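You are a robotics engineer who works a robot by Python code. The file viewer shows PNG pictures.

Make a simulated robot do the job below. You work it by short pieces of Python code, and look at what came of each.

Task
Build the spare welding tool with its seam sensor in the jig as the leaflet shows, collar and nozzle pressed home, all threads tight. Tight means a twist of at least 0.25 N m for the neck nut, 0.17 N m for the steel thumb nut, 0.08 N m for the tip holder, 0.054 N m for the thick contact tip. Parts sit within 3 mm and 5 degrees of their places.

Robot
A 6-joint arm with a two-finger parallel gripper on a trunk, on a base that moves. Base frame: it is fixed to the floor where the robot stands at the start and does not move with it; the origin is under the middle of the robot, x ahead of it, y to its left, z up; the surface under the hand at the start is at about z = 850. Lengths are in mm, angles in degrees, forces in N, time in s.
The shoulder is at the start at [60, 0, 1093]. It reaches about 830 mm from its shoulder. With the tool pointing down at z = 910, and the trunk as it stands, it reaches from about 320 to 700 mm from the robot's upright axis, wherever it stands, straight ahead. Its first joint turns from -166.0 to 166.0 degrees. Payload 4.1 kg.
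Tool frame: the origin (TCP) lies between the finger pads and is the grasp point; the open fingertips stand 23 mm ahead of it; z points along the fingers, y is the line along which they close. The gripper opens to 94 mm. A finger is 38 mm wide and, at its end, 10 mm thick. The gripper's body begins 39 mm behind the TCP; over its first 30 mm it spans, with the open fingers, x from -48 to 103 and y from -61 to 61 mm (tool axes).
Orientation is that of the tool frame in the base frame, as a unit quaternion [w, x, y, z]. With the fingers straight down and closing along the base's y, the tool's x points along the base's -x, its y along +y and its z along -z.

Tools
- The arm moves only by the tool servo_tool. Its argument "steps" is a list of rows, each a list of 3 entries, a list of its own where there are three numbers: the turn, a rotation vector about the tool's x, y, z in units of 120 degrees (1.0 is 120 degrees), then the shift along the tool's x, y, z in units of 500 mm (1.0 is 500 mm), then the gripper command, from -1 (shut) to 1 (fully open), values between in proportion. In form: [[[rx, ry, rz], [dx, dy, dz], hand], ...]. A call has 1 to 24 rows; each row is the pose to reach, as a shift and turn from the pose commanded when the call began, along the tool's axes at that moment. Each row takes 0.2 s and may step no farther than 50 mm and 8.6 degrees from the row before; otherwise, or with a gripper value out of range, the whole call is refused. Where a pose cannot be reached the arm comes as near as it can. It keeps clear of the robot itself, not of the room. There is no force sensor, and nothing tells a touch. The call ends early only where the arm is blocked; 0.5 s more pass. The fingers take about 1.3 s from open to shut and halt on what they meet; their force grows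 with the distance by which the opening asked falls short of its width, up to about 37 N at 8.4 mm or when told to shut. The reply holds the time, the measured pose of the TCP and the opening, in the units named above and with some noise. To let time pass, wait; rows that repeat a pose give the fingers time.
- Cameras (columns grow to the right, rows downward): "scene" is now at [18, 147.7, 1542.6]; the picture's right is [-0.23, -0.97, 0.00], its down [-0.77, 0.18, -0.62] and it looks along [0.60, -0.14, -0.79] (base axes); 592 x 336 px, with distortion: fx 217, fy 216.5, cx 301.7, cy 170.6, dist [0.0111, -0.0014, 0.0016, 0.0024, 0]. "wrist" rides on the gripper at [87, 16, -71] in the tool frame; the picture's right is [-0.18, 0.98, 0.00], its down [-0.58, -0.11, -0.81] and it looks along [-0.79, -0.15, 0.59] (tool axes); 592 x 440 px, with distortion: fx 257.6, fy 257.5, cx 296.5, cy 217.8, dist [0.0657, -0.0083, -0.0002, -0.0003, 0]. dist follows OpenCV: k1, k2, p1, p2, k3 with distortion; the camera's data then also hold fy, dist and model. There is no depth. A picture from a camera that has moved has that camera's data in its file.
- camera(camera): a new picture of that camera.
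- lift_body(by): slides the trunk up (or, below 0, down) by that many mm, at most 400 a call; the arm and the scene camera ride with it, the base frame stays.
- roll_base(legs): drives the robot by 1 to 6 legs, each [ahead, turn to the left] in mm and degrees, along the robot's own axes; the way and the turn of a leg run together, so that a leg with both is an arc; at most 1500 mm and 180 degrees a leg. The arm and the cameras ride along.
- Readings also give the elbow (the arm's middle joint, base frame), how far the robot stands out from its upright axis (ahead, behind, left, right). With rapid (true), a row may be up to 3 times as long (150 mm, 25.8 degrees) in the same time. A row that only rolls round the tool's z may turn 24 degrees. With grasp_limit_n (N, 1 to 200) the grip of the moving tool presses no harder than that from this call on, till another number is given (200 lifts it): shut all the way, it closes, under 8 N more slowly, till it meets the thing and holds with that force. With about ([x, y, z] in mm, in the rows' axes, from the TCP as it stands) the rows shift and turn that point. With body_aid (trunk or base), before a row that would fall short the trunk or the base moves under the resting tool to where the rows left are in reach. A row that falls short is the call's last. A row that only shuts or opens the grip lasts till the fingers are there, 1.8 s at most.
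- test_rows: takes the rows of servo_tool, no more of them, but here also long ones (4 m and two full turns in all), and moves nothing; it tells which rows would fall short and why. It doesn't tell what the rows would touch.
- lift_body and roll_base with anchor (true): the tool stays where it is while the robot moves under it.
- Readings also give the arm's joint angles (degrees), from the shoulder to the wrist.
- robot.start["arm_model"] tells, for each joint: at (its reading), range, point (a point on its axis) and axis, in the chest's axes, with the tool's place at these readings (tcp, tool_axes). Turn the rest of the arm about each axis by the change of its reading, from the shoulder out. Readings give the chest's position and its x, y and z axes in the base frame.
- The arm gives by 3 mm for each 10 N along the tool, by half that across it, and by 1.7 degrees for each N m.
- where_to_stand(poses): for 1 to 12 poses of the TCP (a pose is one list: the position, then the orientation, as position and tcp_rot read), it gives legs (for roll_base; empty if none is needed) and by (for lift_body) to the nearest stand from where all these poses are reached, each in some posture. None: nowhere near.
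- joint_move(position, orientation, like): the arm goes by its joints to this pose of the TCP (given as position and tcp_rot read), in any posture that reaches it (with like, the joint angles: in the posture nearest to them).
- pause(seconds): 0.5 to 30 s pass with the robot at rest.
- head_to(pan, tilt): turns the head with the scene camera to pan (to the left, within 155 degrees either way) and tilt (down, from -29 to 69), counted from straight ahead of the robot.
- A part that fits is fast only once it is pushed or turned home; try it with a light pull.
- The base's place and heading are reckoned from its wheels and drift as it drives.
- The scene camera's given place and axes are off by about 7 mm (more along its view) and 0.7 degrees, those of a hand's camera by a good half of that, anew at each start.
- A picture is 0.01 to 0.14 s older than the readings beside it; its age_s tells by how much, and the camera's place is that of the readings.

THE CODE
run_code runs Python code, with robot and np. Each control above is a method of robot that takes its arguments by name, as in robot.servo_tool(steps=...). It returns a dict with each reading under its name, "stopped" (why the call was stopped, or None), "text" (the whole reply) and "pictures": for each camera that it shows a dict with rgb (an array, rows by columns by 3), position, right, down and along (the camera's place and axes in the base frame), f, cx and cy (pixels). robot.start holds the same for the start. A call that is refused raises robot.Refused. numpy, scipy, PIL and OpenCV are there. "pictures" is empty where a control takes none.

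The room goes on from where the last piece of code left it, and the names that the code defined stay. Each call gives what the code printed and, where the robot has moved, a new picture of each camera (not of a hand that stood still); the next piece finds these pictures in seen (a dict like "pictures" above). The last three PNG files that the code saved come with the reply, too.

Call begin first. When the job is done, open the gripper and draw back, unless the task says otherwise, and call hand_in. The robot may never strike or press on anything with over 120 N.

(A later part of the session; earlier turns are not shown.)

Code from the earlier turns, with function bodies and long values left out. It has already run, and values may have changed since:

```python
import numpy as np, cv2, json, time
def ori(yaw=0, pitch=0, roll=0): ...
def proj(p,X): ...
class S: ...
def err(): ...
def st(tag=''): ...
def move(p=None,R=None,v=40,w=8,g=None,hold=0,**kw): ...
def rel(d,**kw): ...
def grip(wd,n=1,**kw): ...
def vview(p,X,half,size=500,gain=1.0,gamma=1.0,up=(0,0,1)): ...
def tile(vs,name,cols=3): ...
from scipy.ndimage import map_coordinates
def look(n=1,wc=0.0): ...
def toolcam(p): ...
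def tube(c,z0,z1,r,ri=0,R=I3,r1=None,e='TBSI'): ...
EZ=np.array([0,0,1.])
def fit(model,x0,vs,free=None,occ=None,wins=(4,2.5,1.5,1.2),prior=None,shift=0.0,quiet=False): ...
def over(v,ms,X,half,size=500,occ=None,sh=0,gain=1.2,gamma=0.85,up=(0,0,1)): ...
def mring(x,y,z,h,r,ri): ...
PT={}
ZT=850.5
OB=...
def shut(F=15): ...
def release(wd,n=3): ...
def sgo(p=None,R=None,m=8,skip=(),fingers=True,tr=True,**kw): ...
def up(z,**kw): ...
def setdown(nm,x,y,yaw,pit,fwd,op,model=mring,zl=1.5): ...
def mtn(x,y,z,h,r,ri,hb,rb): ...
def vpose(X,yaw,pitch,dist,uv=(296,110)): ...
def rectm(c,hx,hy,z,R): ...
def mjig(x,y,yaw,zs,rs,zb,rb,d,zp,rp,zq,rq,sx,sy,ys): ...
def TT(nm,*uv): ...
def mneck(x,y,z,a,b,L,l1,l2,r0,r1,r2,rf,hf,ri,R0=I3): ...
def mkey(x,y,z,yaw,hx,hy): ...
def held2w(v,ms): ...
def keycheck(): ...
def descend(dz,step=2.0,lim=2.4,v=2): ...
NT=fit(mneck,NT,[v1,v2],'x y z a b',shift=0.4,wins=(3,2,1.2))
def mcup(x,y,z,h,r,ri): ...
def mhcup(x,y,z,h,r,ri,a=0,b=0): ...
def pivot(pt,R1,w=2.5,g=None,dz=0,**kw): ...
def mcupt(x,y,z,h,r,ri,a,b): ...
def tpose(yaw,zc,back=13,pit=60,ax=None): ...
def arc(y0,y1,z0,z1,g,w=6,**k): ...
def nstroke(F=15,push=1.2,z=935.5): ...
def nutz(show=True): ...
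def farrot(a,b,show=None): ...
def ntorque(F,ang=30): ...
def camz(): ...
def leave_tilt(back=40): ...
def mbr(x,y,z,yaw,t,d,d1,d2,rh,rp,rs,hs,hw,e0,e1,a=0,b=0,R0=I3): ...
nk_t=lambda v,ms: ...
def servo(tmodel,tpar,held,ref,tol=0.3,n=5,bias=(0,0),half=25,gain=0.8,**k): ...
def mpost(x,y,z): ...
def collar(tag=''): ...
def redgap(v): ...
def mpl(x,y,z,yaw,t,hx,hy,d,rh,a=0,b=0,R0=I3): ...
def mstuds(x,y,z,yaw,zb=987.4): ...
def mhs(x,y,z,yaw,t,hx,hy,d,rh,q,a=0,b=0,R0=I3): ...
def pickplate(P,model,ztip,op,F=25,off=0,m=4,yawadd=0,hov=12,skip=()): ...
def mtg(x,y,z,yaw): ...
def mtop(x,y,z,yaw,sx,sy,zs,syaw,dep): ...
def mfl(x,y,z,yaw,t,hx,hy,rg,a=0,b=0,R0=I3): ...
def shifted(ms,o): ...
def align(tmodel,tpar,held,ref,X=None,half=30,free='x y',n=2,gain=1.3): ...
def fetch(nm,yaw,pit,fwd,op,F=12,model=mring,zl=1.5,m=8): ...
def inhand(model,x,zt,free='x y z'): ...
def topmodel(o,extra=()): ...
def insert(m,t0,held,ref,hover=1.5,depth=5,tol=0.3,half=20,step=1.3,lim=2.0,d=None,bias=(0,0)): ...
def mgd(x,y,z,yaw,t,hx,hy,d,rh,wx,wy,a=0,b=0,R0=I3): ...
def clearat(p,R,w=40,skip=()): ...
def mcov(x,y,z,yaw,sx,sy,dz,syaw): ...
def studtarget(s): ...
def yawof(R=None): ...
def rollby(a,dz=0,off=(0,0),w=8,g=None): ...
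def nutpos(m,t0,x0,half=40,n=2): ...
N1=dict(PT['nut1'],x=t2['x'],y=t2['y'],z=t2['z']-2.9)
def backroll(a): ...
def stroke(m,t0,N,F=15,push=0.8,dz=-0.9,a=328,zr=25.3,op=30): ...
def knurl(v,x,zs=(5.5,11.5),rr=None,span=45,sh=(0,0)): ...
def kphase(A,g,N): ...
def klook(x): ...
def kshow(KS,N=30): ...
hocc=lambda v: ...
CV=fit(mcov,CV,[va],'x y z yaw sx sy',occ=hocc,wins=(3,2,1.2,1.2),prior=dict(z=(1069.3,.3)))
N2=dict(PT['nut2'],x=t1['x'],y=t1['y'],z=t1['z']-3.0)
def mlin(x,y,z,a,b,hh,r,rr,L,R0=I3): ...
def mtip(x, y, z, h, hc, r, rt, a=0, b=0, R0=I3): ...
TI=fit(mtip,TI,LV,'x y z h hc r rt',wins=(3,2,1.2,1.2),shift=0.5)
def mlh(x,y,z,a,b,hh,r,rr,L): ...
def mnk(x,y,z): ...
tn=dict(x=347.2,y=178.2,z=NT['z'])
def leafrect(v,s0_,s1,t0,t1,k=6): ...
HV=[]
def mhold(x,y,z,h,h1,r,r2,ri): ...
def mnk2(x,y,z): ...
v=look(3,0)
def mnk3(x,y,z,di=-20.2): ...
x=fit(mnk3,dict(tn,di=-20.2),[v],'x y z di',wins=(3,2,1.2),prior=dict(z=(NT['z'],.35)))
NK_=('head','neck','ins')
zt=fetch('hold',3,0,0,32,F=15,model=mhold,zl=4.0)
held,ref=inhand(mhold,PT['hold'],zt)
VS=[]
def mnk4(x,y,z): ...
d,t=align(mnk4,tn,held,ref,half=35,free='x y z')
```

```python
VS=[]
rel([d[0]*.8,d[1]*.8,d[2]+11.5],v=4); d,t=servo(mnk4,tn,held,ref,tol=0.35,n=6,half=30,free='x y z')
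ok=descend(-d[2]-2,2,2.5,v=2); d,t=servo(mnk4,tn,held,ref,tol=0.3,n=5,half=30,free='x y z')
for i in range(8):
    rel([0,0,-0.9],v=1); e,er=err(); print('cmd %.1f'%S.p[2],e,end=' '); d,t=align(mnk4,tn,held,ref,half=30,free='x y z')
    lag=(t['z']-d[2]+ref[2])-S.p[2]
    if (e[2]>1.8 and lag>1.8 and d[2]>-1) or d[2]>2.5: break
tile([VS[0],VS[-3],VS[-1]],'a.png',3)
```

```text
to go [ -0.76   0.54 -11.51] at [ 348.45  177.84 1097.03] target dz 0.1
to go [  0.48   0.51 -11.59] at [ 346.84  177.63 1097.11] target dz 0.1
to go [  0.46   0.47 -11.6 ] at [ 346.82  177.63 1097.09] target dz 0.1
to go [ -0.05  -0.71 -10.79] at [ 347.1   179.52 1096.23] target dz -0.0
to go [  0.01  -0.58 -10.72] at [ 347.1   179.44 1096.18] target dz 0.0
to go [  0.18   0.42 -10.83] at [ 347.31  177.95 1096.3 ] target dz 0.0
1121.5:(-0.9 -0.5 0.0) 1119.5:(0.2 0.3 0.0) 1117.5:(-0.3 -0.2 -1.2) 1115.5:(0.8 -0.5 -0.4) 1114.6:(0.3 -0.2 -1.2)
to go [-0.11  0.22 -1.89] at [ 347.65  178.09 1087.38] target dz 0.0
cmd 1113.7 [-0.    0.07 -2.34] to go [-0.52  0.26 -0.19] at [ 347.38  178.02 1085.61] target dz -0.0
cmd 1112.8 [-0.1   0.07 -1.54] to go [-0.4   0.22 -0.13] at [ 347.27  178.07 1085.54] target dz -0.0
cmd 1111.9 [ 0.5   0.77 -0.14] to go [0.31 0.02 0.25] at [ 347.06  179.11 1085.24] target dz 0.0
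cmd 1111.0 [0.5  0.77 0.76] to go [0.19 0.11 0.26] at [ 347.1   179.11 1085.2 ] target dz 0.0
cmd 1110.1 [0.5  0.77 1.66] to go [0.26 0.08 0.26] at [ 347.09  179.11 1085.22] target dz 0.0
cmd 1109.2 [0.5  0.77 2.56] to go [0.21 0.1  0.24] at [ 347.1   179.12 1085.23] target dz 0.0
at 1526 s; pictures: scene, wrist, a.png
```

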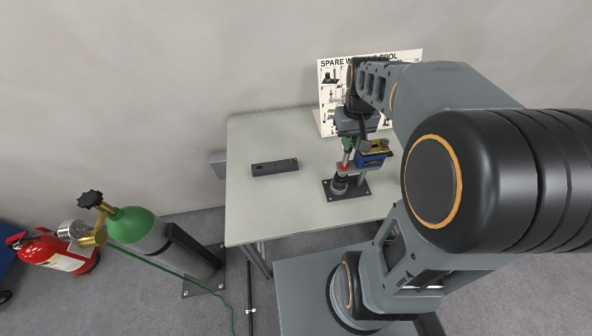

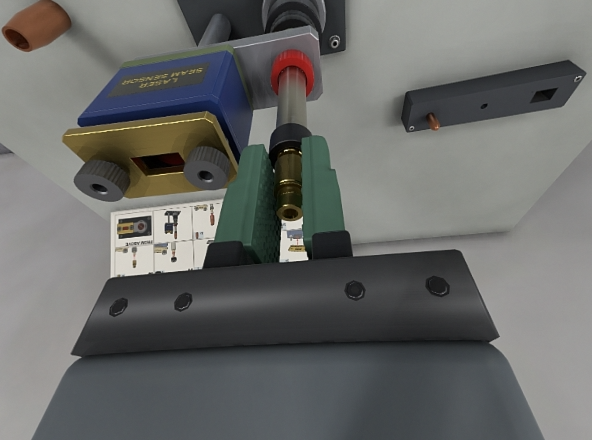

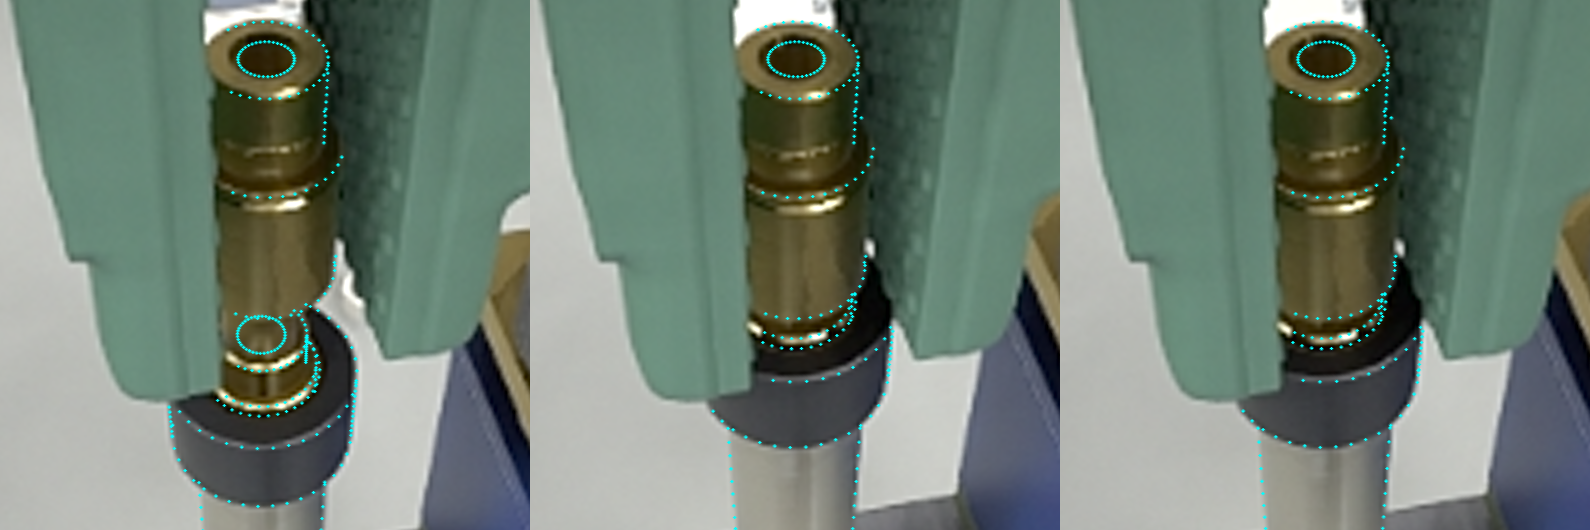

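```python
VS=[]
def holdpos(x0,half=30,n=2,yy=None):
    v=look(n,0); mh=mhold(**x0)
    t=fit(mnk4,tn,[v],'x y z',occ=mh,wins=(3,2,1.2),prior=dict(x=(tn['x'],1.0),y=(tn['y'],1.0),z=(tn['z'],0.35)),quiet=True)
    x=fit(mhold,dict(x0,x=t['x'],y=t['y']),[v],'x y z',wins=(3,2,1.2,1.2),prior=dict(x=(t['x'],.15),y=(t['y'],.15)),quiet=True)
    VS.append(over(v,mnk4(**t)+mhold(**x),[t['x'],t['y'],t['z']+8],half,400,gain=1.3,gamma=.8))
    print('holder dz %.2f dxy %.2f %.2f | tcp-axis'%(x['z']-t['z'],x['x']-t['x'],x['y']-t['y']),v['tp']-[t['x'],t['y'],t['z']]); return x['z']-t['z'],v['tp']-[t['x'],t['y'],t['z']]
HD=dict(PT['hold'],x=tn['x'],y=tn['y'],z=tn['z']-0.3)
holdpos(HD); rel([0,0,1.0]); rollby(152,0,off=(-0.3,0)); st(); holdpos(HD)
rollby(-152,-0.4,off=(-0.3,0)); st(); holdpos(HD)
rollby(-176,-0.5,off=(-0.3,0)); st(); holdpos(HD)
tile(VS,'a.png',4)
```

```text
holder dz -0.72 dxy -0.05 -0.14 | tcp-axis [-0.41 -0.3  26.23]
 t 1530.3 cmd [ 347.58  178.14 1110.24] meas [ 347.6  177.3 1110. ] e [ 0.02 -0.84 -0.24] eR [ 0.07 -0.15  0.4 ] w 15.8 j [10.5, -3.1, 0.0, 118.7, 0.0, 64.4, -162.0]
holder dz -0.49 dxy -0.02 -0.03 | tcp-axis [ 0.53 -0.12 24.64]
 t 1534.7 cmd [ 347.    178.23 1109.84] meas [ 347.1  178.4 1109.3] e [ 0.1   0.17 -0.54] eR [-0.11  0.11  0.16] w 15.3 j [10.4, -3.2, 0.0, 118.9, 0.0, 64.4, -9.7]
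holder dz -1.54 dxy -0.03 -0.10 | tcp-axis [-0.73 -0.29 23.86]
 t 1539.9 cmd [ 347.6   178.31 1109.34] meas [ 347.7  178.4 1109.1] e [ 0.1   0.09 -0.24] eR [ 0.11 -0.1   0.06] w 15.3 j [10.4, -3.1, 0.0, 118.8, 0.0, 64.2, 166.4]
holder dz -0.92 dxy 0.02 0.01 | tcp-axis [ 0.19  0.22 23.76]
at 1540 s; pictures: scene, wrist, a.png
```

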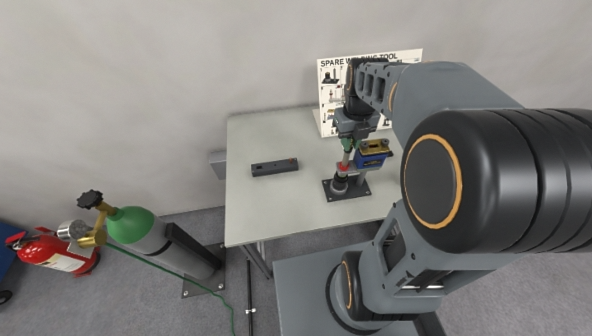

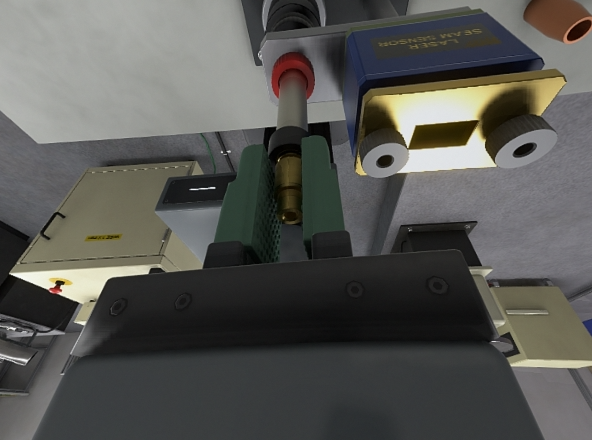

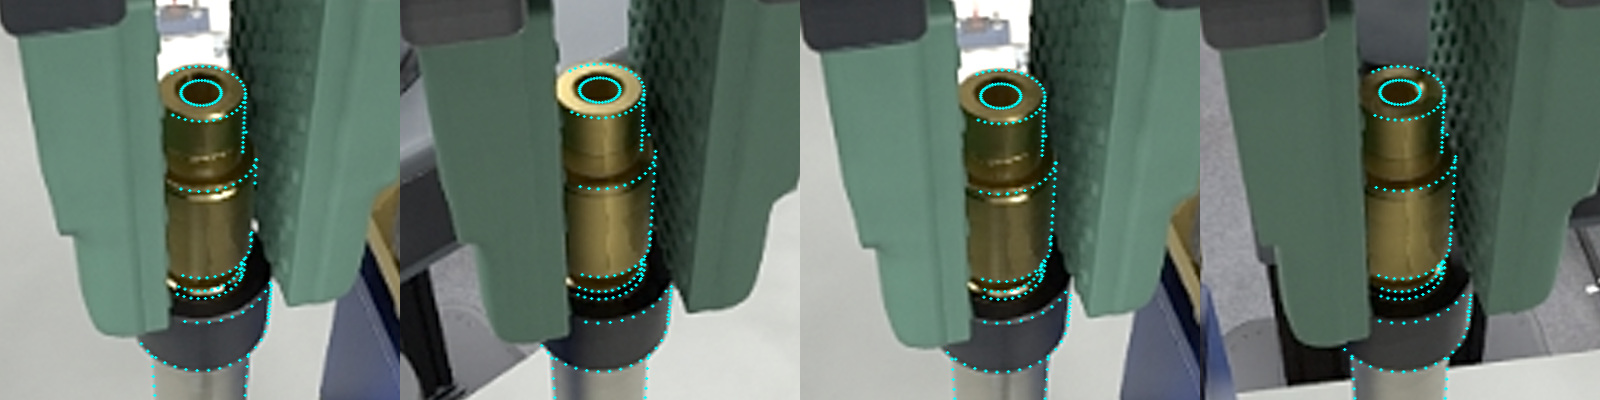

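```python
VS=[]
def hstroke(F=15,push=0.8,dz=-0.9,a=328,op=25,pos=None):
    c=S.p.copy(); w=shut(F); rel([0,0,-push]); rollby(-a,dz); e,er=err(); print('w',w,S.w,'e',e,er,end=' ')
    release(op,1); move([c[0],c[1],c[2]+dz]); backroll(a-152); dzn,off=pos(); backroll(152); return dzn
def hp():
    dzn,off=holdpos(HD); HD['z']=tn['z']+dzn; return dzn,off
release(25,2); move([347.2,178.3,1110.5]); backroll(176); hp(); backroll(152)
for k in range(2): hstroke(pos=hp)
st(); tile(VS,'a.png',3)
```

```text
holder dz -1.84 dxy -0.02 -0.04 | tcp-axis [ 0.03 -0.09 24.02]
w 15.3 15.3 e [-0.4  0.   0.6] [-0.01  0.    0.17] holder dz -3.49 dxy -0.05 -0.10 | tcp-axis [-0.31 -0.14 23.3 ]
w 15.2 15.2 e [ 0.6 -0.4 -0.4] [0.09 0.13 0.06] holder dz -3.68 dxy -0.05 -0.11 | tcp-axis [ 0.02 -0.54 22.81]
 t 1581.4 cmd [ 347.2  178.3 1108.7] meas [ 347.2  178.5 1108.4] e [ 0.   0.2 -0.3] eR [ 0.09 -0.04  0.28] w 25.3 j [10.3, -3.0, 0.0, 119.0, -0.2, 64.0, -161.7]
at 1581 s; pictures: scene, wrist, a.png
```

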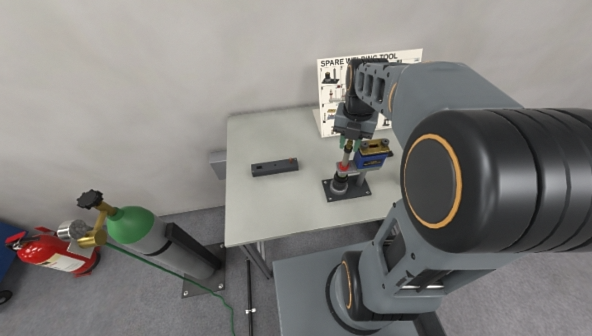

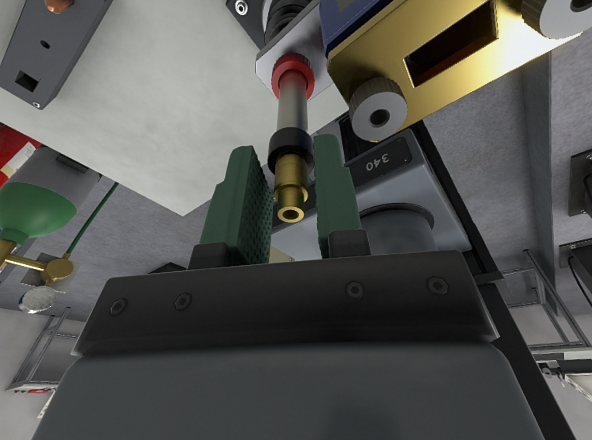

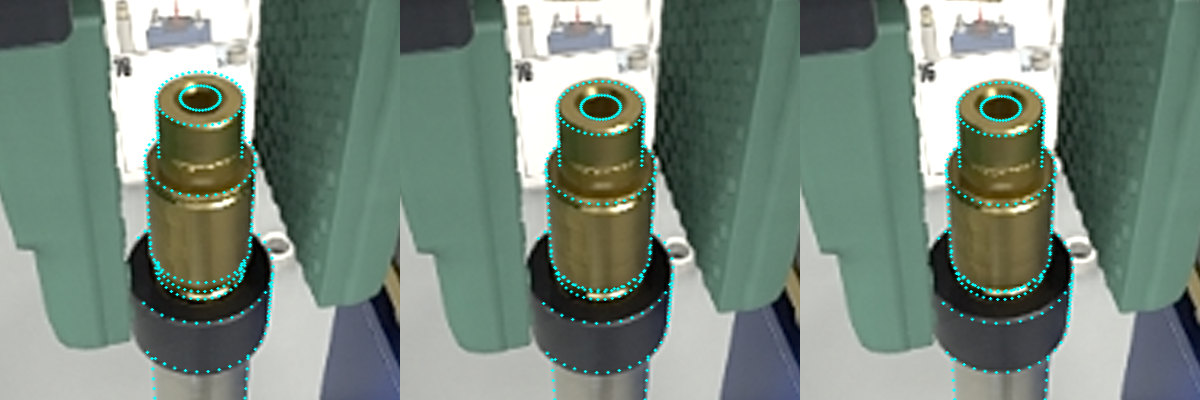

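```python
def siltop(v,t,r,z0,z1):
    # height at which the far rim of a top disc of radius r meets the background
    o=v['position']; c=np.array([t['x'],t['y'],0]); u=np.r_[(c[:2]-o[:2])/np.linalg.norm(c[:2]-o[:2]),0]; w=np.cross(EZ,u); zs=np.arange(z0,z1,0.05); out=[]
    for a in np.radians(np.arange(-30,31,10)):
        uv=proj(v,c+r*(u*np.cos(a)+w*np.sin(a))+zs[:,None]*EZ); out.append(map_coordinates(v['rgb'][...,2],[uv[:,1],uv[:,0]],order=3))
    g=np.mean(out,0); g=g[16:]-g[:-16]; return zs[8:-8][g.argmax()]
def mnk5(x,y,z): return mnk(x,y,z)[2:]+mcup(**dict(PT['ins'],x=x,y=y,z=z-19.7))
def hp(n=3):
    v=look(n,0); mh=mhold(**HD)
    t=fit(mnk5,tn,[v],'x y z',occ=mh,wins=(3,2,1.2),prior=dict(x=(tn['x'],1.0),y=(tn['y'],1.0),z=(tn['z'],0.35)),quiet=True)
    zt_=siltop(v,t,5.6,t['z']+19,t['z']+32)-t['z']; VS.append(vview(v,[t['x'],t['y'],t['z']+8],28,400,1.3,.8)); print('top above neck top %.2f'%zt_); return zt_,None
VS=[]; backroll(-152); hp(); backroll(152)
for k in range(2): hstroke(pos=hp,dz=-0.6)
st(); tile(VS,'a.png',3)
```

```text
top above neck top 26.10
w 15.6 15.6 e [0.  0.  0.6] [-0.02  0.12 -0.05] top above neck top 24.35
w 15.3 15.4 e [-0.3  0.  -2.3] [ 0.23 -0.21  0.17] top above neck top 25.00
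 t 1621.1 cmd [ 347.2  178.3 1107.5] meas [ 346.7  177.7 1107.2] e [-0.5 -0.6 -0.3] eR [ 0.09 -0.04  0.4 ] w 25.4 j [10.6, -3.1, 0.0, 119.2, 0.1, 63.8, -162.0]
at 1621 s; pictures: scene, wrist, a.png
```

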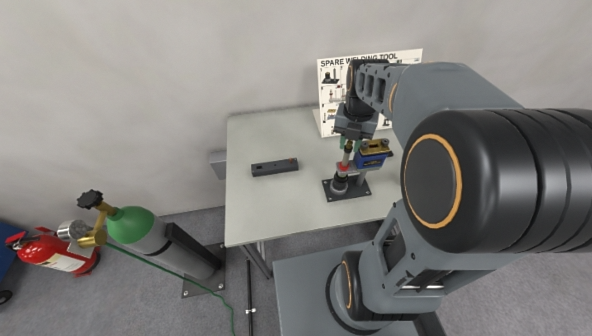

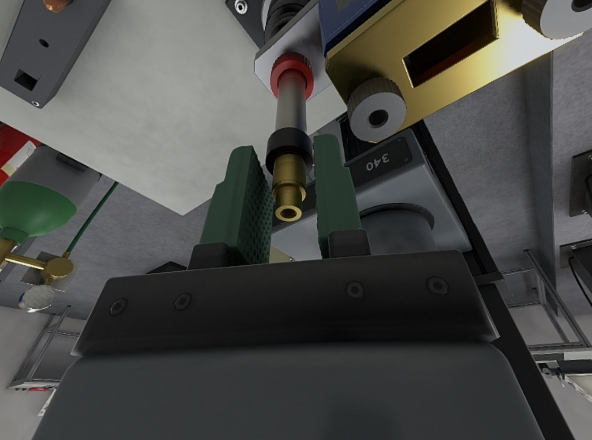

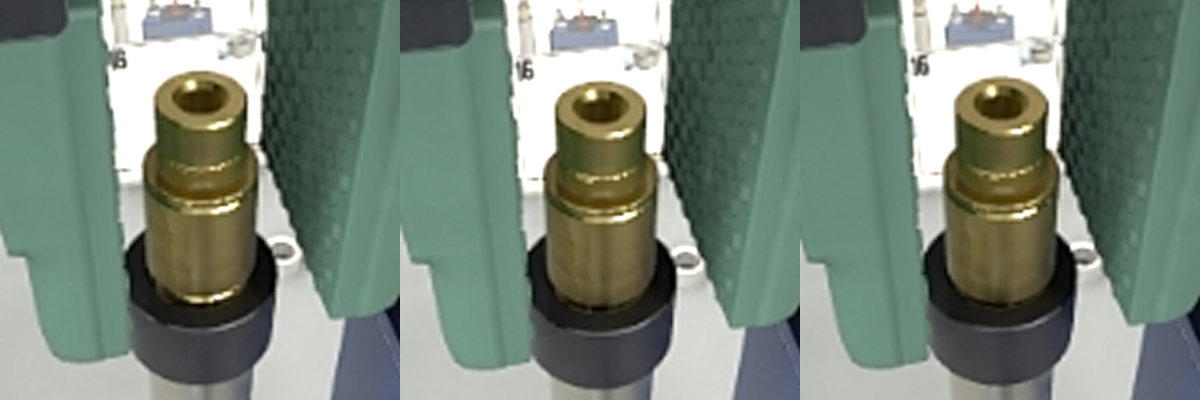

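```python
VS=[]; backroll(-152); v=look(4,1)
N1r=fit(mtn,dict(N1,z=1069.5,rb=6.8),[v],'x y',wins=(3,2,1.2)); N2r=fit(mtn,dict(N2,z=1069.5,rb=6.8),[v],'x y',wins=(3,2,1.2))
CVr=fit(lambda x,y,z,yaw:mcov(x,y,z,yaw,0,0,7,5)[:2],dict(x=CV['x'],y=CV['y'],z=1069.5,yaw=4.4),[v],'x y yaw',occ=mtn(**N1r)+mtn(**N2r),wins=(3,2,1.2))
tr=fit(mnk5,tn,[v],'x y',occ=mhold(**HD),wins=(3,2,1.2))
ASM=mcov(CVr['x'],CVr['y'],1069.5,CVr['yaw'],0,0,7,5)[:2]+[mtn(**N1r)[0],mtn(**N2r)[0]]+[tube([tr['x'],tr['y'],0],1010,1064,8.83,e='S')]
masm=shifted(ASM,[tr['x'],tr['y'],tn['z']]); ta=dict(x=tr['x'],y=tr['y'],z=tn['z'])
def asmfit(v,occ=()): return fit(masm,ta,[v],'x y z',occ=list(occ)+mcup(**dict(PT['ins'],x=ta['x'],y=ta['y'],z=1065.8)),wins=(3,2,1.2),prior=dict(x=(ta['x'],1.0),y=(ta['y'],1.0),z=(ta['z'],0.5)),quiet=True)
def hp(n=3):
    v=look(n,0); t=asmfit(v,mhold(**HD))
    zt_=siltop(v,t,5.6,t['z']+19,t['z']+32)-t['z']; VS.append(over(v,masm(**t),[t['x'],t['y']-20,t['z']],55,500)); print('top above neck top %.2f'%zt_,v['tp']-[t['x'],t['y'],t['z']]); return zt_,None
hp(); backroll(152)
for k in range(2): hstroke(pos=hp,dz=-0.3,push=0.5)
st(); tile(VS,'a.png',3)
```

```text
{'x': 355.79, 'y': 73.46} n [131] mad 0.18
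{'x': 350.85, 'y': 133.4} n [94] mad 0.21
{'x': 352.77, 'y': 104.54, 'yaw': 4.25} n [72] mad 0.13
{'x': 346.52, 'y': 179.09} n [89] mad 0.24
top above neck top 24.80 [ 0.08 -0.26 21.77]
w 15.4 15.5 e [-1.   1.3 -1.6] [ 0.12 -0.22  0.3 ] top above neck top 24.90 [-0.13 -0.03 21.37]
w 15.4 15.3 e [ 2.4 -0.4 -1.2] [-0.01 -0.11  0.17] top above neck top 24.85 [ 0.28 -0.16 21.29]
 t 1661.2 cmd [ 347.2  178.3 1106.9] meas [ 347.3  178.1 1106. ] e [ 0.1 -0.2 -0.9] eR [ 0.16 -0.29  0.4 ] w 25.4 j [10.5, -3.0, 0.0, 119.4, 0.2, 63.4, -162.0]
at 1661 s; pictures: scene, wrist, a.png
```

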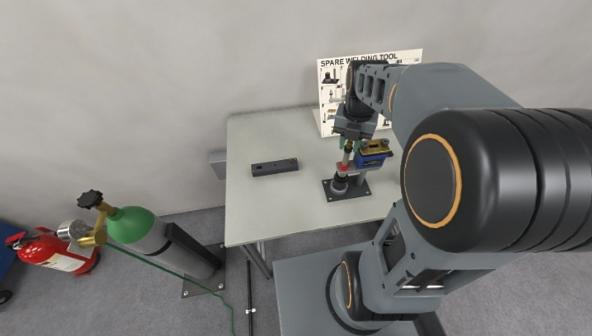

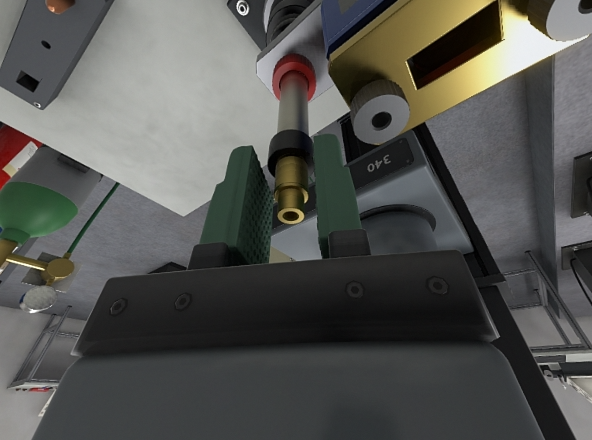

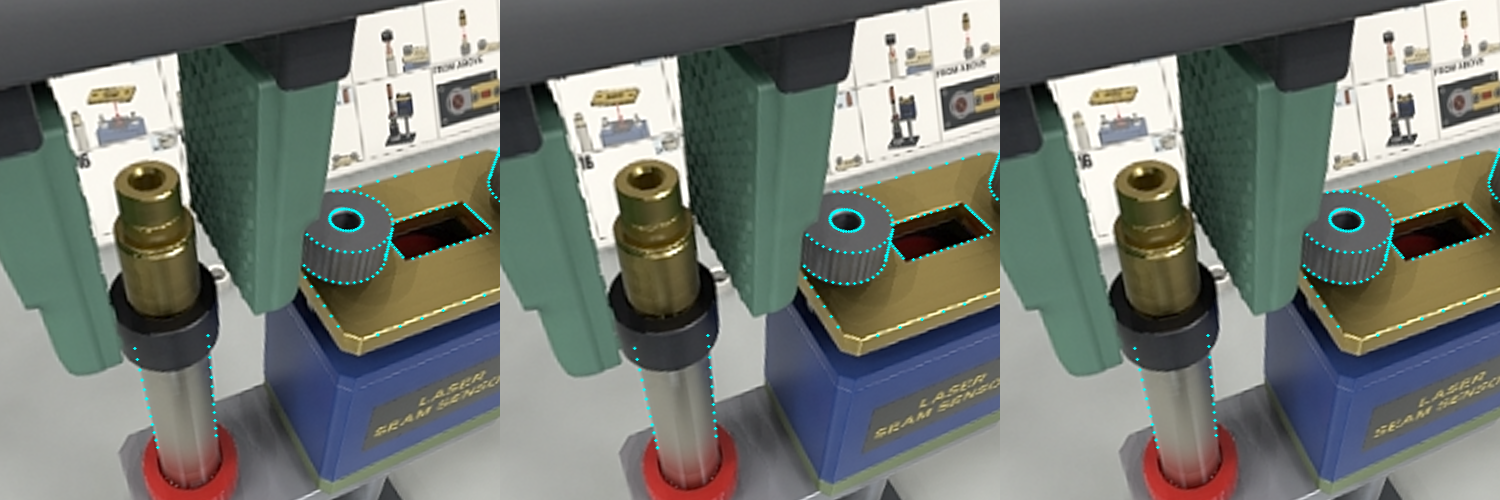

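```python
VS=[]; move([347.2,178.3,1107.6]); print(shut(200)); E=[]
for k in range(10): rollby(-24,w=3); E.append(np.r_[err()[0],err()[1][2]])
print(np.array(E)); release(25,2); backroll(240-152); hp(); st()
OB['hold']=np.array([[347,178.3,z,8.] for z in (1085,1092,1099,1105)]); NK_=NK_+('hold',)
up(1170,skip=NK_); tile(VS,'a.png'); print(PT['white'])
for yaw in (-60,-30,0,30,60): print(yaw,clearat(np.array([545,115.6,ZT+25]),ori(yaw)))
```

```text
15.2
[[ 0.1   0.1  -1.1   0.39]
 [-0.1   0.4  -1.2   0.61]
 [ 0.    0.2  -1.1   0.2 ]
 [ 0.2   0.3  -1.1   0.25]
 [ 0.3   0.4  -1.1   0.47]
 [ 0.4   0.2  -1.1   0.32]
 [-0.1  -0.3  -0.8   0.44]
 [-0.3  -0.7  -0.5   0.1 ]
 [-0.7   0.5  -0.6   0.09]
 [-0.9   0.8  -0.7   0.36]]
top above neck top 24.80 [ 0.12  0.08 22.36]
 t 1686.2 cmd [ 347.2  178.3 1107.6] meas [ 347.6  177.3 1107.4] e [ 0.4 -1.  -0.2] eR [0.24 0.01 0.16] w 24.7 j [10.6, -3.0, 0.0, 119.0, 0.4, 63.9, -10.1]
{'x': 545.4226888890563, 'y': 115.64308592382324, 'z': 850.5, 'h': 9.903897367578413, 'r': 8.95758458965868, 'ri': 6.282307019979776}
-60 (0.0, (19, 'leaf', 'body'), array([16., 52., 80., -0., 48., 51.]))
-30 (0.0, (21, 'leaf', 'body'), array([16., 52., 80., -0., 48., 21.]))
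0 (0.0, (38, 'hold', 'fore'), array([16., 52., 80., -0., 48., -9.]))
30 (0.0, (26, 'leaf', 'body'), array([ 16.,  52.,  80.,   0.,  48., -39.]))
60 (0.0, (17, 'leaf', 'body'), array([ 16.,  52.,  80.,   0.,  48., -69.]))
at 1687 s; pictures: scene, wrist, a.png
```

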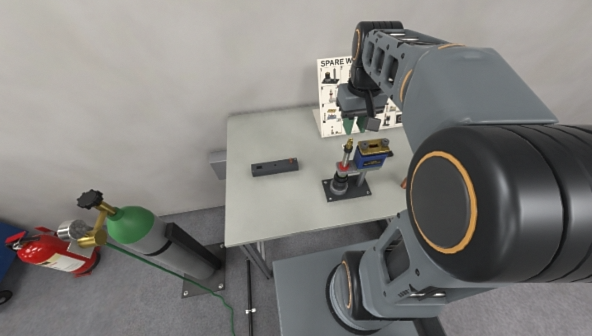

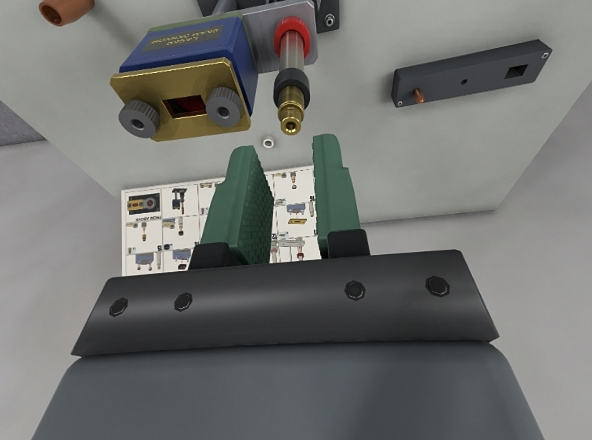

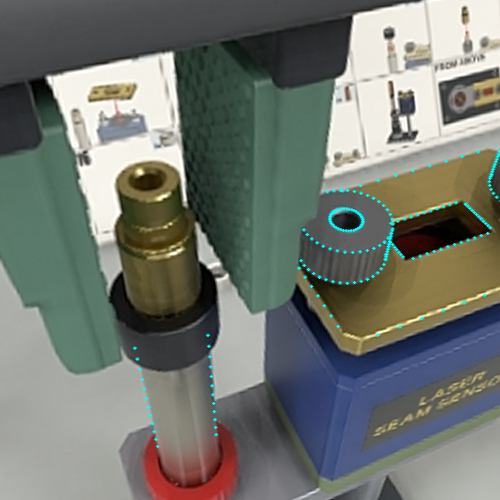

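```python
for v in HV: print('h by silhouette on table',siltop(v,PT['hold'],5.6,ZT+24,ZT+35)-ZT)
X=np.array([347,178.3,1084.]); p,R=vpose(X,-40,55,150,uv=(296,100)); print(p,clearat(p,R))
sgo([330,195,1175],ori(-40,20)); sgo(p,R); v=look(4,1)
tile([vview(v,X,32,700,1.4,.75),over(v,mnk(**tn)+mcup(**dict(PT['ins'],x=tn['x'],y=tn['y'],z=tn['z']-19.7))+mhold(**dict(HD,z=tn['z']-5.0)),X,32,700)],'a.png')
```

```text
h by silhouette on table 27.399999999996908
h by silhouette on table 27.149999999997135
[ 314.07  202.25 1131.65] (0.0, (80, 'hold', 'body'), array([-19., -23., 146., -69.,  53., 108.]))
at 1690 s; pictures: scene, wrist, a.png
```

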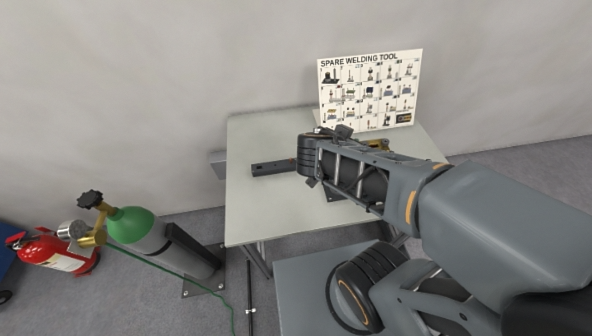

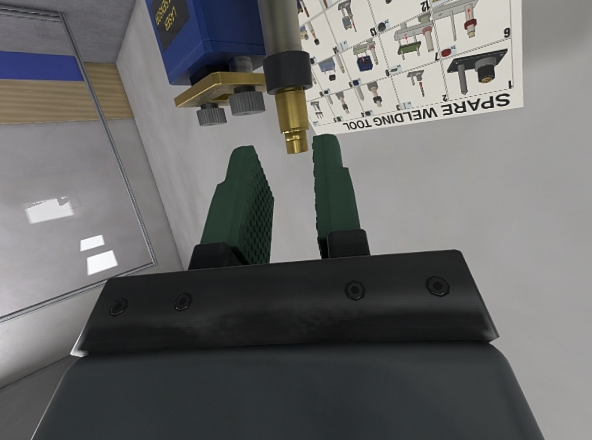

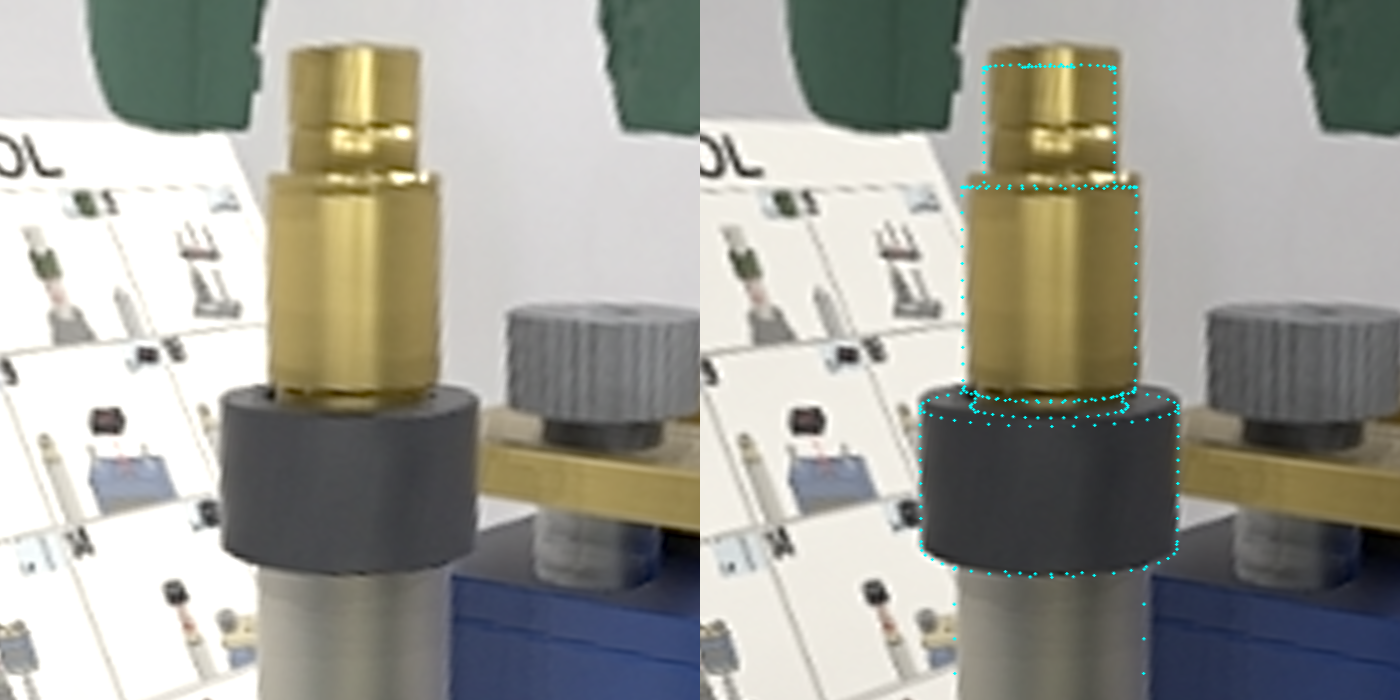

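```python
HD=fit(mhold,dict(HD,x=tn['x'],y=tn['y'],z=1080.6,h=30.5,h1=19.2),[v],'x y z h h1',occ=mcup(**dict(PT['ins'],x=tn['x'],y=tn['y'],z=1065.3,h=14)),wins=(3,2,1.2),prior=dict(x=(tn['x'],.4),y=(tn['y'],.4)))
IN=fit(mcup,dict(PT['ins'],x=tn['x'],y=tn['y'],z=1065.3,h=14),[v],'x y z h',occ=mhold(**HD),wins=(3,2,1.2),prior=dict(x=(tn['x'],.4),y=(tn['y'],.4)))
sgo([330,195,1180],ori(-40,20)); sgo([400,170,1180],ori(0,0)); sgo([545,115.6,1170],ori(3)); VS=[]
zt=fetch('white',3,0,0,34,F=12,model=mring,zl=1.8)
held,ref=inhand(mring,PT['white'],zt); print(ref); tile(VS,'b.png',2); VS=[]
up(1180); sgo([tn['x'],tn['y'],1180],ori(5.4))
ZH=HD['z']+HD['h']
sgo([tn['x'],tn['y'],ZH+ref[2]+14],v=10)
mh_=shifted(mhold(**dict(HD,x=0,y=0))+mcup(**dict(IN,x=0,y=0))[:1]+[tube([0,0,0],1020,1064,8.83,e='S')],[0,0,ZH]); th=dict(x=tn['x'],y=tn['y'],z=ZH)
d,t=align(mh_,th,held,ref,half=35,free='x y z'); tile(VS,'a.png')
```

```text
{'x': 346.9, 'y': 177.93, 'z': 1081.34, 'h': 29.7, 'h1': 18.65} n [140] mad 0.18
{'x': 347.21, 'y': 178.2, 'z': 1065.91, 'h': 13.7} n [112] mad 0.18
{'x': 545.78, 'y': 116.47} n [140] mad 0.21
{'x': 544.89, 'y': 115.78} n [136] mad 0.29
883.5:(0.0 -0.4 -0.0) 879.5:(0.6 0.1 0.3) 875.5:(0.7 0.5 -1.0) 875.3:(0.8 0.5 -0.7)
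width 17.7
width 17.7 zt 24.551007429227525
{'x': 0.96, 'y': 0.16, 'z': 24.52} n [94] mad 0.23
[ 0.96  0.16 24.52]
to go [  0.79   0.13 -14.44] at [ 346.34  178.5  1125.43] target dz -0.1
at 1709 s; pictures: scene, wrist, b.png, a.png
```

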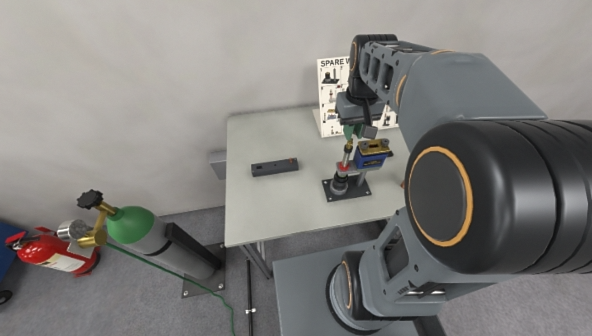

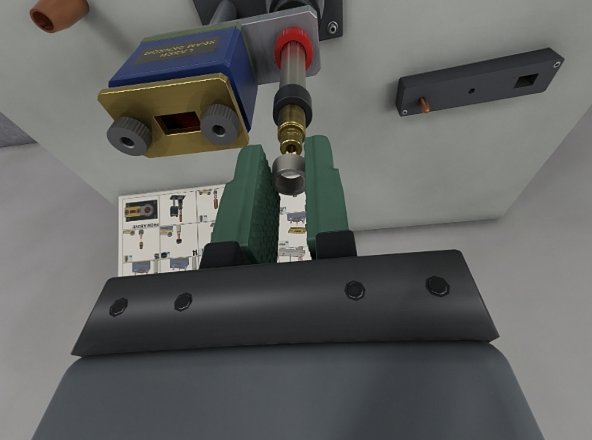

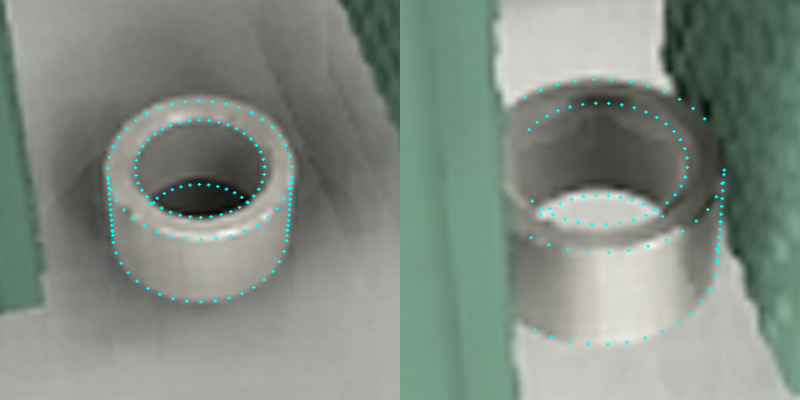

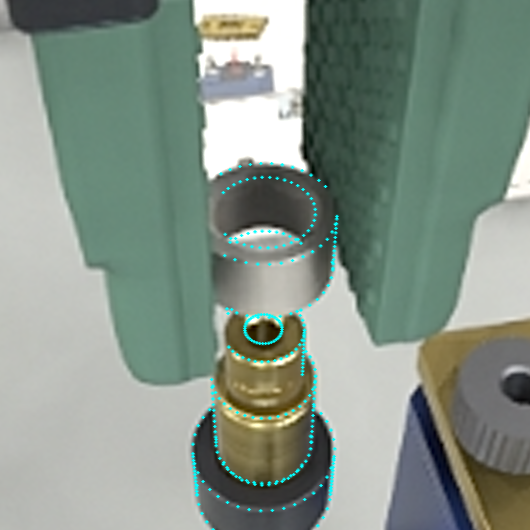

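```python
VS=[]
ok,d=insert(mh_,th,held,ref,hover=1.8,depth=4,tol=0.3,half=25,lim=2.3,d=d); print(ok,d)
v=look(2); tv=toolcam(v); VS.append(over(tv,held,[0,0,20],22,530,up=(0,0,-1),gain=1.4)); tile(VS[-3:],'a.png',3)
```

```text
to go [-0.07 -0.04 -1.75] at [ 346.67  179.13 1112.71] target dz -0.1
1135.8:(-0.2 1.1 -0.1) 1134.5:(-0.2 0.4 1.0) 1133.2:(0.5 1.0 -0.2) 1131.9:(-0.8 0.2 0.3) 1131.3:(-0.0 0.1 -1.1)
to go [ 0.25 -0.31  4.71] at [ 346.58  178.9  1106.37] target dz 0.0
True [ 0.25 -0.31  4.71]
at 1713 s; pictures: scene, wrist, a.png
```

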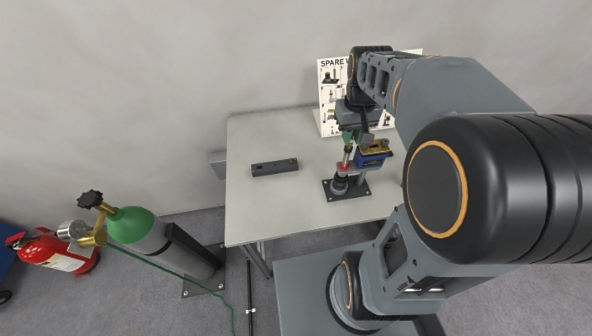

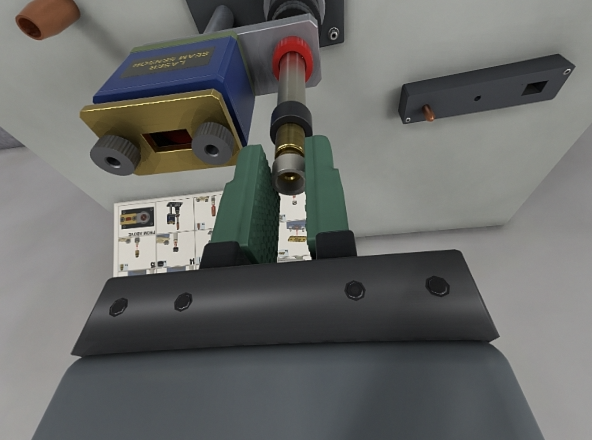

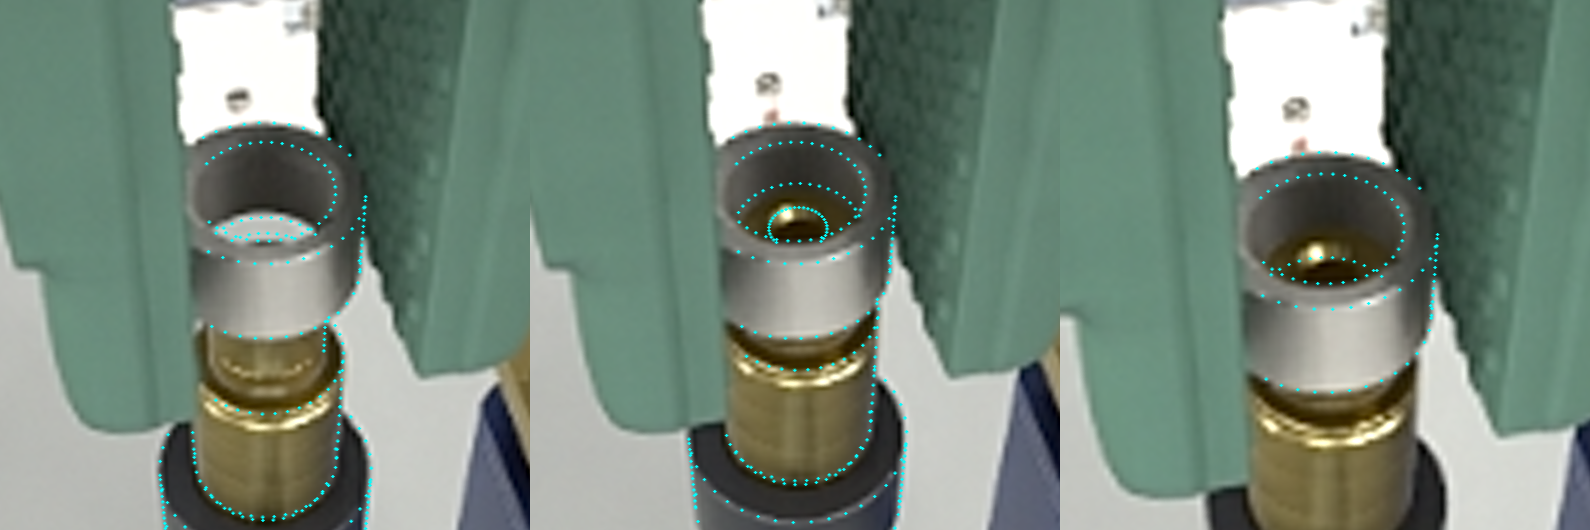

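```python
VS=[]
ok=descend(11.3-d[2]+0.8,1.3,2.2,v=1.3); d,t=align(mh_,th,held,ref,half=25,free='x y z'); rel([0,0,0.7]); release(30); rel([0,0,16],v=8); v=look(3,0)
def mtp(x,y,z,dw=-11.1): return mh_(x,y,z)+mcup(**dict(PT['white'],x=x,y=y,z=z+dw))
x=fit(mtp,dict(th,dw=-11.1),[v],'x y z dw',wins=(3,2,1.2),prior=dict(z=(ZH,.35)))
VS+=[over(v,mtp(**x),[347,178,1103],22,530),vview(v,[347,178,1103],22,530,1.3,.8)]; tile(VS,'a.png',3); print(TI)
for yaw in (-30,0,30,60): print(yaw,clearat(np.array([463,339.7,880.5+27]),ori(yaw),skip=('tip',)))
```

```text
1130.0:(-0.1 -0.0 -0.3) 1128.7:(-0.6 0.5 -1.3) 1127.4:(-1.5 0.1 0.4) 1126.1:(0.1 0.4 0.4) 1124.8:(1.0 0.9 -1.4) 1123.9:(1.0 0.9 -0.6)
to go [-0.25 -0.07 11.4 ] at [ 346.82  179.29 1099.45] target dz -0.2
{'x': 346.14, 'y': 178.15, 'z': 1110.99, 'dw': -10.67} n [352] mad 0.27
{'x': 463.0538699486498, 'y': 339.7067076639645, 'z': 880.2986994774237, 'h': 27.38896825272845, 'hc': 4.934260117935665, 'r': 5.0252350020767125, 'rt': 2.0254531527283164}
-30 (0.0, (65, 'rack', 'body'), array([-11.,  38., 100.,   0.,  42.,  47.]))
0 (0.0, (65, 'rack', 'body'), array([-11.,  38., 100.,   0.,  42.,  17.]))
30 (0.0, (65, 'rack', 'body'), array([-11.,  38., 100.,   0.,  42., -13.]))
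60 (0.0, (61, 'br', 'cam'), array([-11.,  38., 100.,   0.,  42., -43.]))
at 1718 s; pictures: scene, wrist, a.png
```

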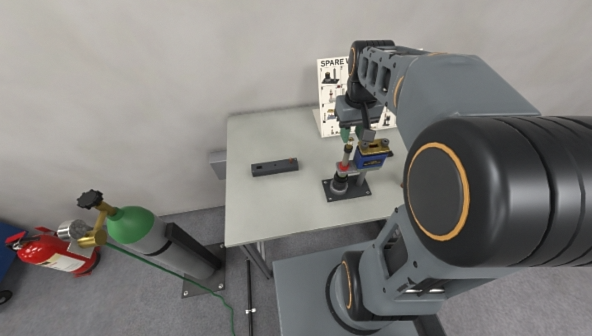

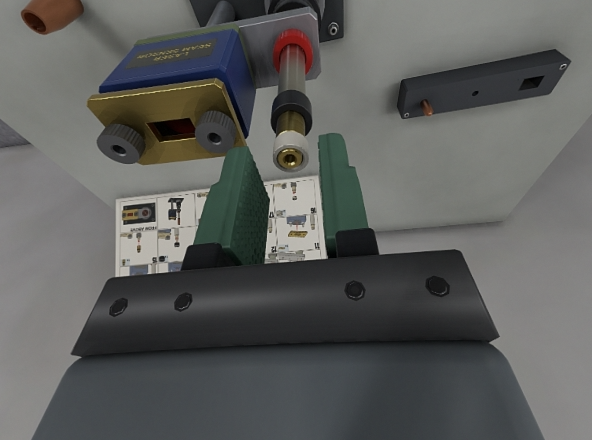

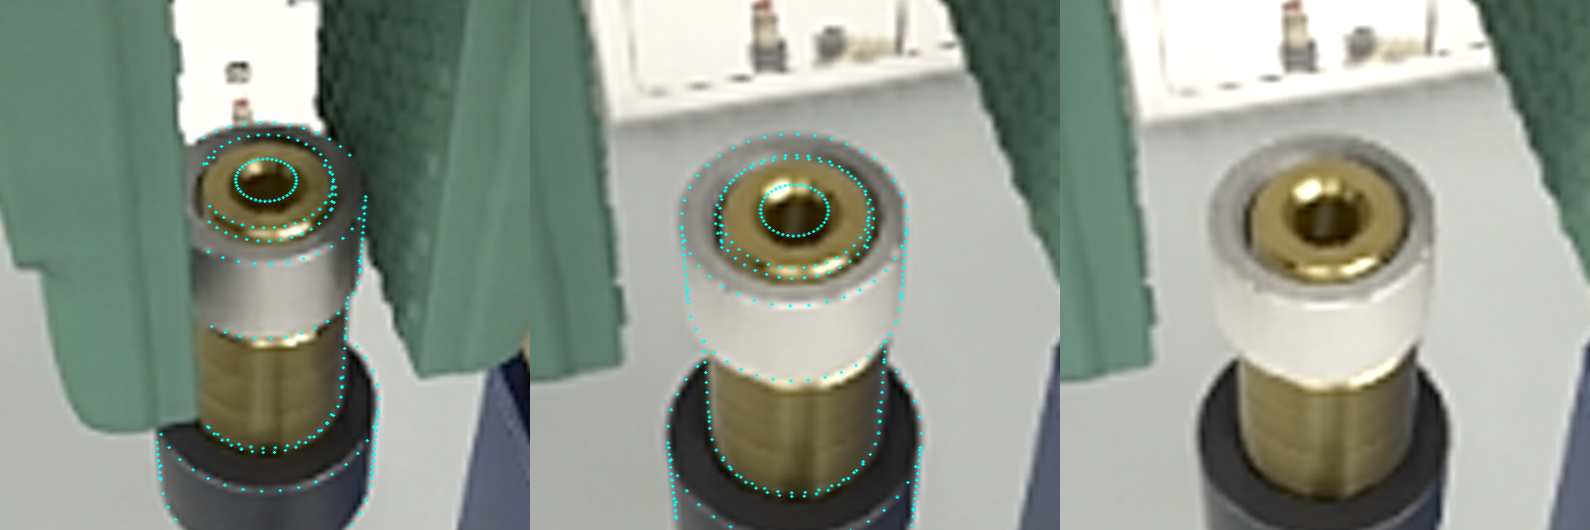

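```python
OB['wh']=np.array([[347,178.3,1105,9.5]]); NK_=NK_+('wh',); VS=[]
up(1180,skip=NK_); sgo([TI['x'],TI['y'],1160],ori(5.4)); grip(26); sgo([TI['x'],TI['y'],937],skip=('tip',))
for i in range(3):
    v=look(2,0); x=fit(mtip,TI,[v],'x y z',wins=(3,2,1.2),prior=dict(z=(TI['z'],.35))); d=np.array([x['x'],x['y']])-v['tp'][:2]; print(d)
    assert np.abs(d).max()<3
    if np.abs(d).max()<0.45: break
    rel([d[0]*.8,d[1]*.8,0])
VS.append(over(v,mtip(**x),[x['x'],x['y'],895],25,400))
assert descend(S.p[2]-907.8,4,2.6,v=4)
va=look(2,0); x=fit(mtip,TI,[va],'x y z',wins=(3,2,1.2),prior=dict(z=(TI['z'],.35))); zt=va['tp'][2]-x['z']; print('shoulder at tool z',zt,np.array([x['x'],x['y']])-va['tp'][:2])
VS.append(over(va,mtip(**x),[x['x'],x['y'],895],25,400))
print(shut(15)); rel([0,0,8],v=2); st(); rel([0,0,20],v=5); st(); del OB['tip']; up(1050); vb=look(4); tv=toolcam(vb); VS.append(vview(tv,[0,0,18],25,400,1.5,.8,up=(0,0,-1))); tile(VS,'a.png',3)
```

```text
{'x': 463.55, 'y': 340.3, 'z': 880.28} n [136] mad 0.15
[-0.89  0.96]
{'x': 462.48, 'y': 340.59, 'z': 880.26} n [143] mad 0.18
[-0.16  1.01]
{'x': 462.61, 'y': 340.47, 'z': 880.3} n [139] mad 0.09
[ 0.28 -0.38]
932.8:(0.7 -0.0 0.1) 928.8:(0.0 -0.3 0.0) 924.8:(0.0 -0.9 0.4) 920.8:(-0.6 0.2 -0.4) 916.8:(-0.8 0.2 0.0) 912.8:(-0.2 0.1 -0.8) 908.8:(-0.4 -0.3 0.1) 907.8:(-0.4 1.2 -0.4)
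{'x': 462.55, 'y': 341.04, 'z': 880.41} n [133] mad 0.09
shoulder at tool z 27.270128882952918 [ 0.42 -0.97]
9.0
 t 1731.5 cmd [462.6  341.01 915.8 ] meas [461.7 341.5 915.5] e [-0.9   0.49 -0.3 ] eR [-0.13  0.12  0.19] w 9.0 j [-10.8, 37.1, 0.0, 99.7, -0.2, 43.5, 11.6]
 t 1732.5 cmd [462.6  341.01 935.8 ] meas [463.1 342.7 936.1] e [0.5  1.69 0.3 ] eR [-0.13  0.12  0.19] w 9.0 j [-10.8, 34.7, 0.0, 99.5, -0.2, 46.0, 11.6]
at 1734 s; pictures: scene, wrist, a.png
```

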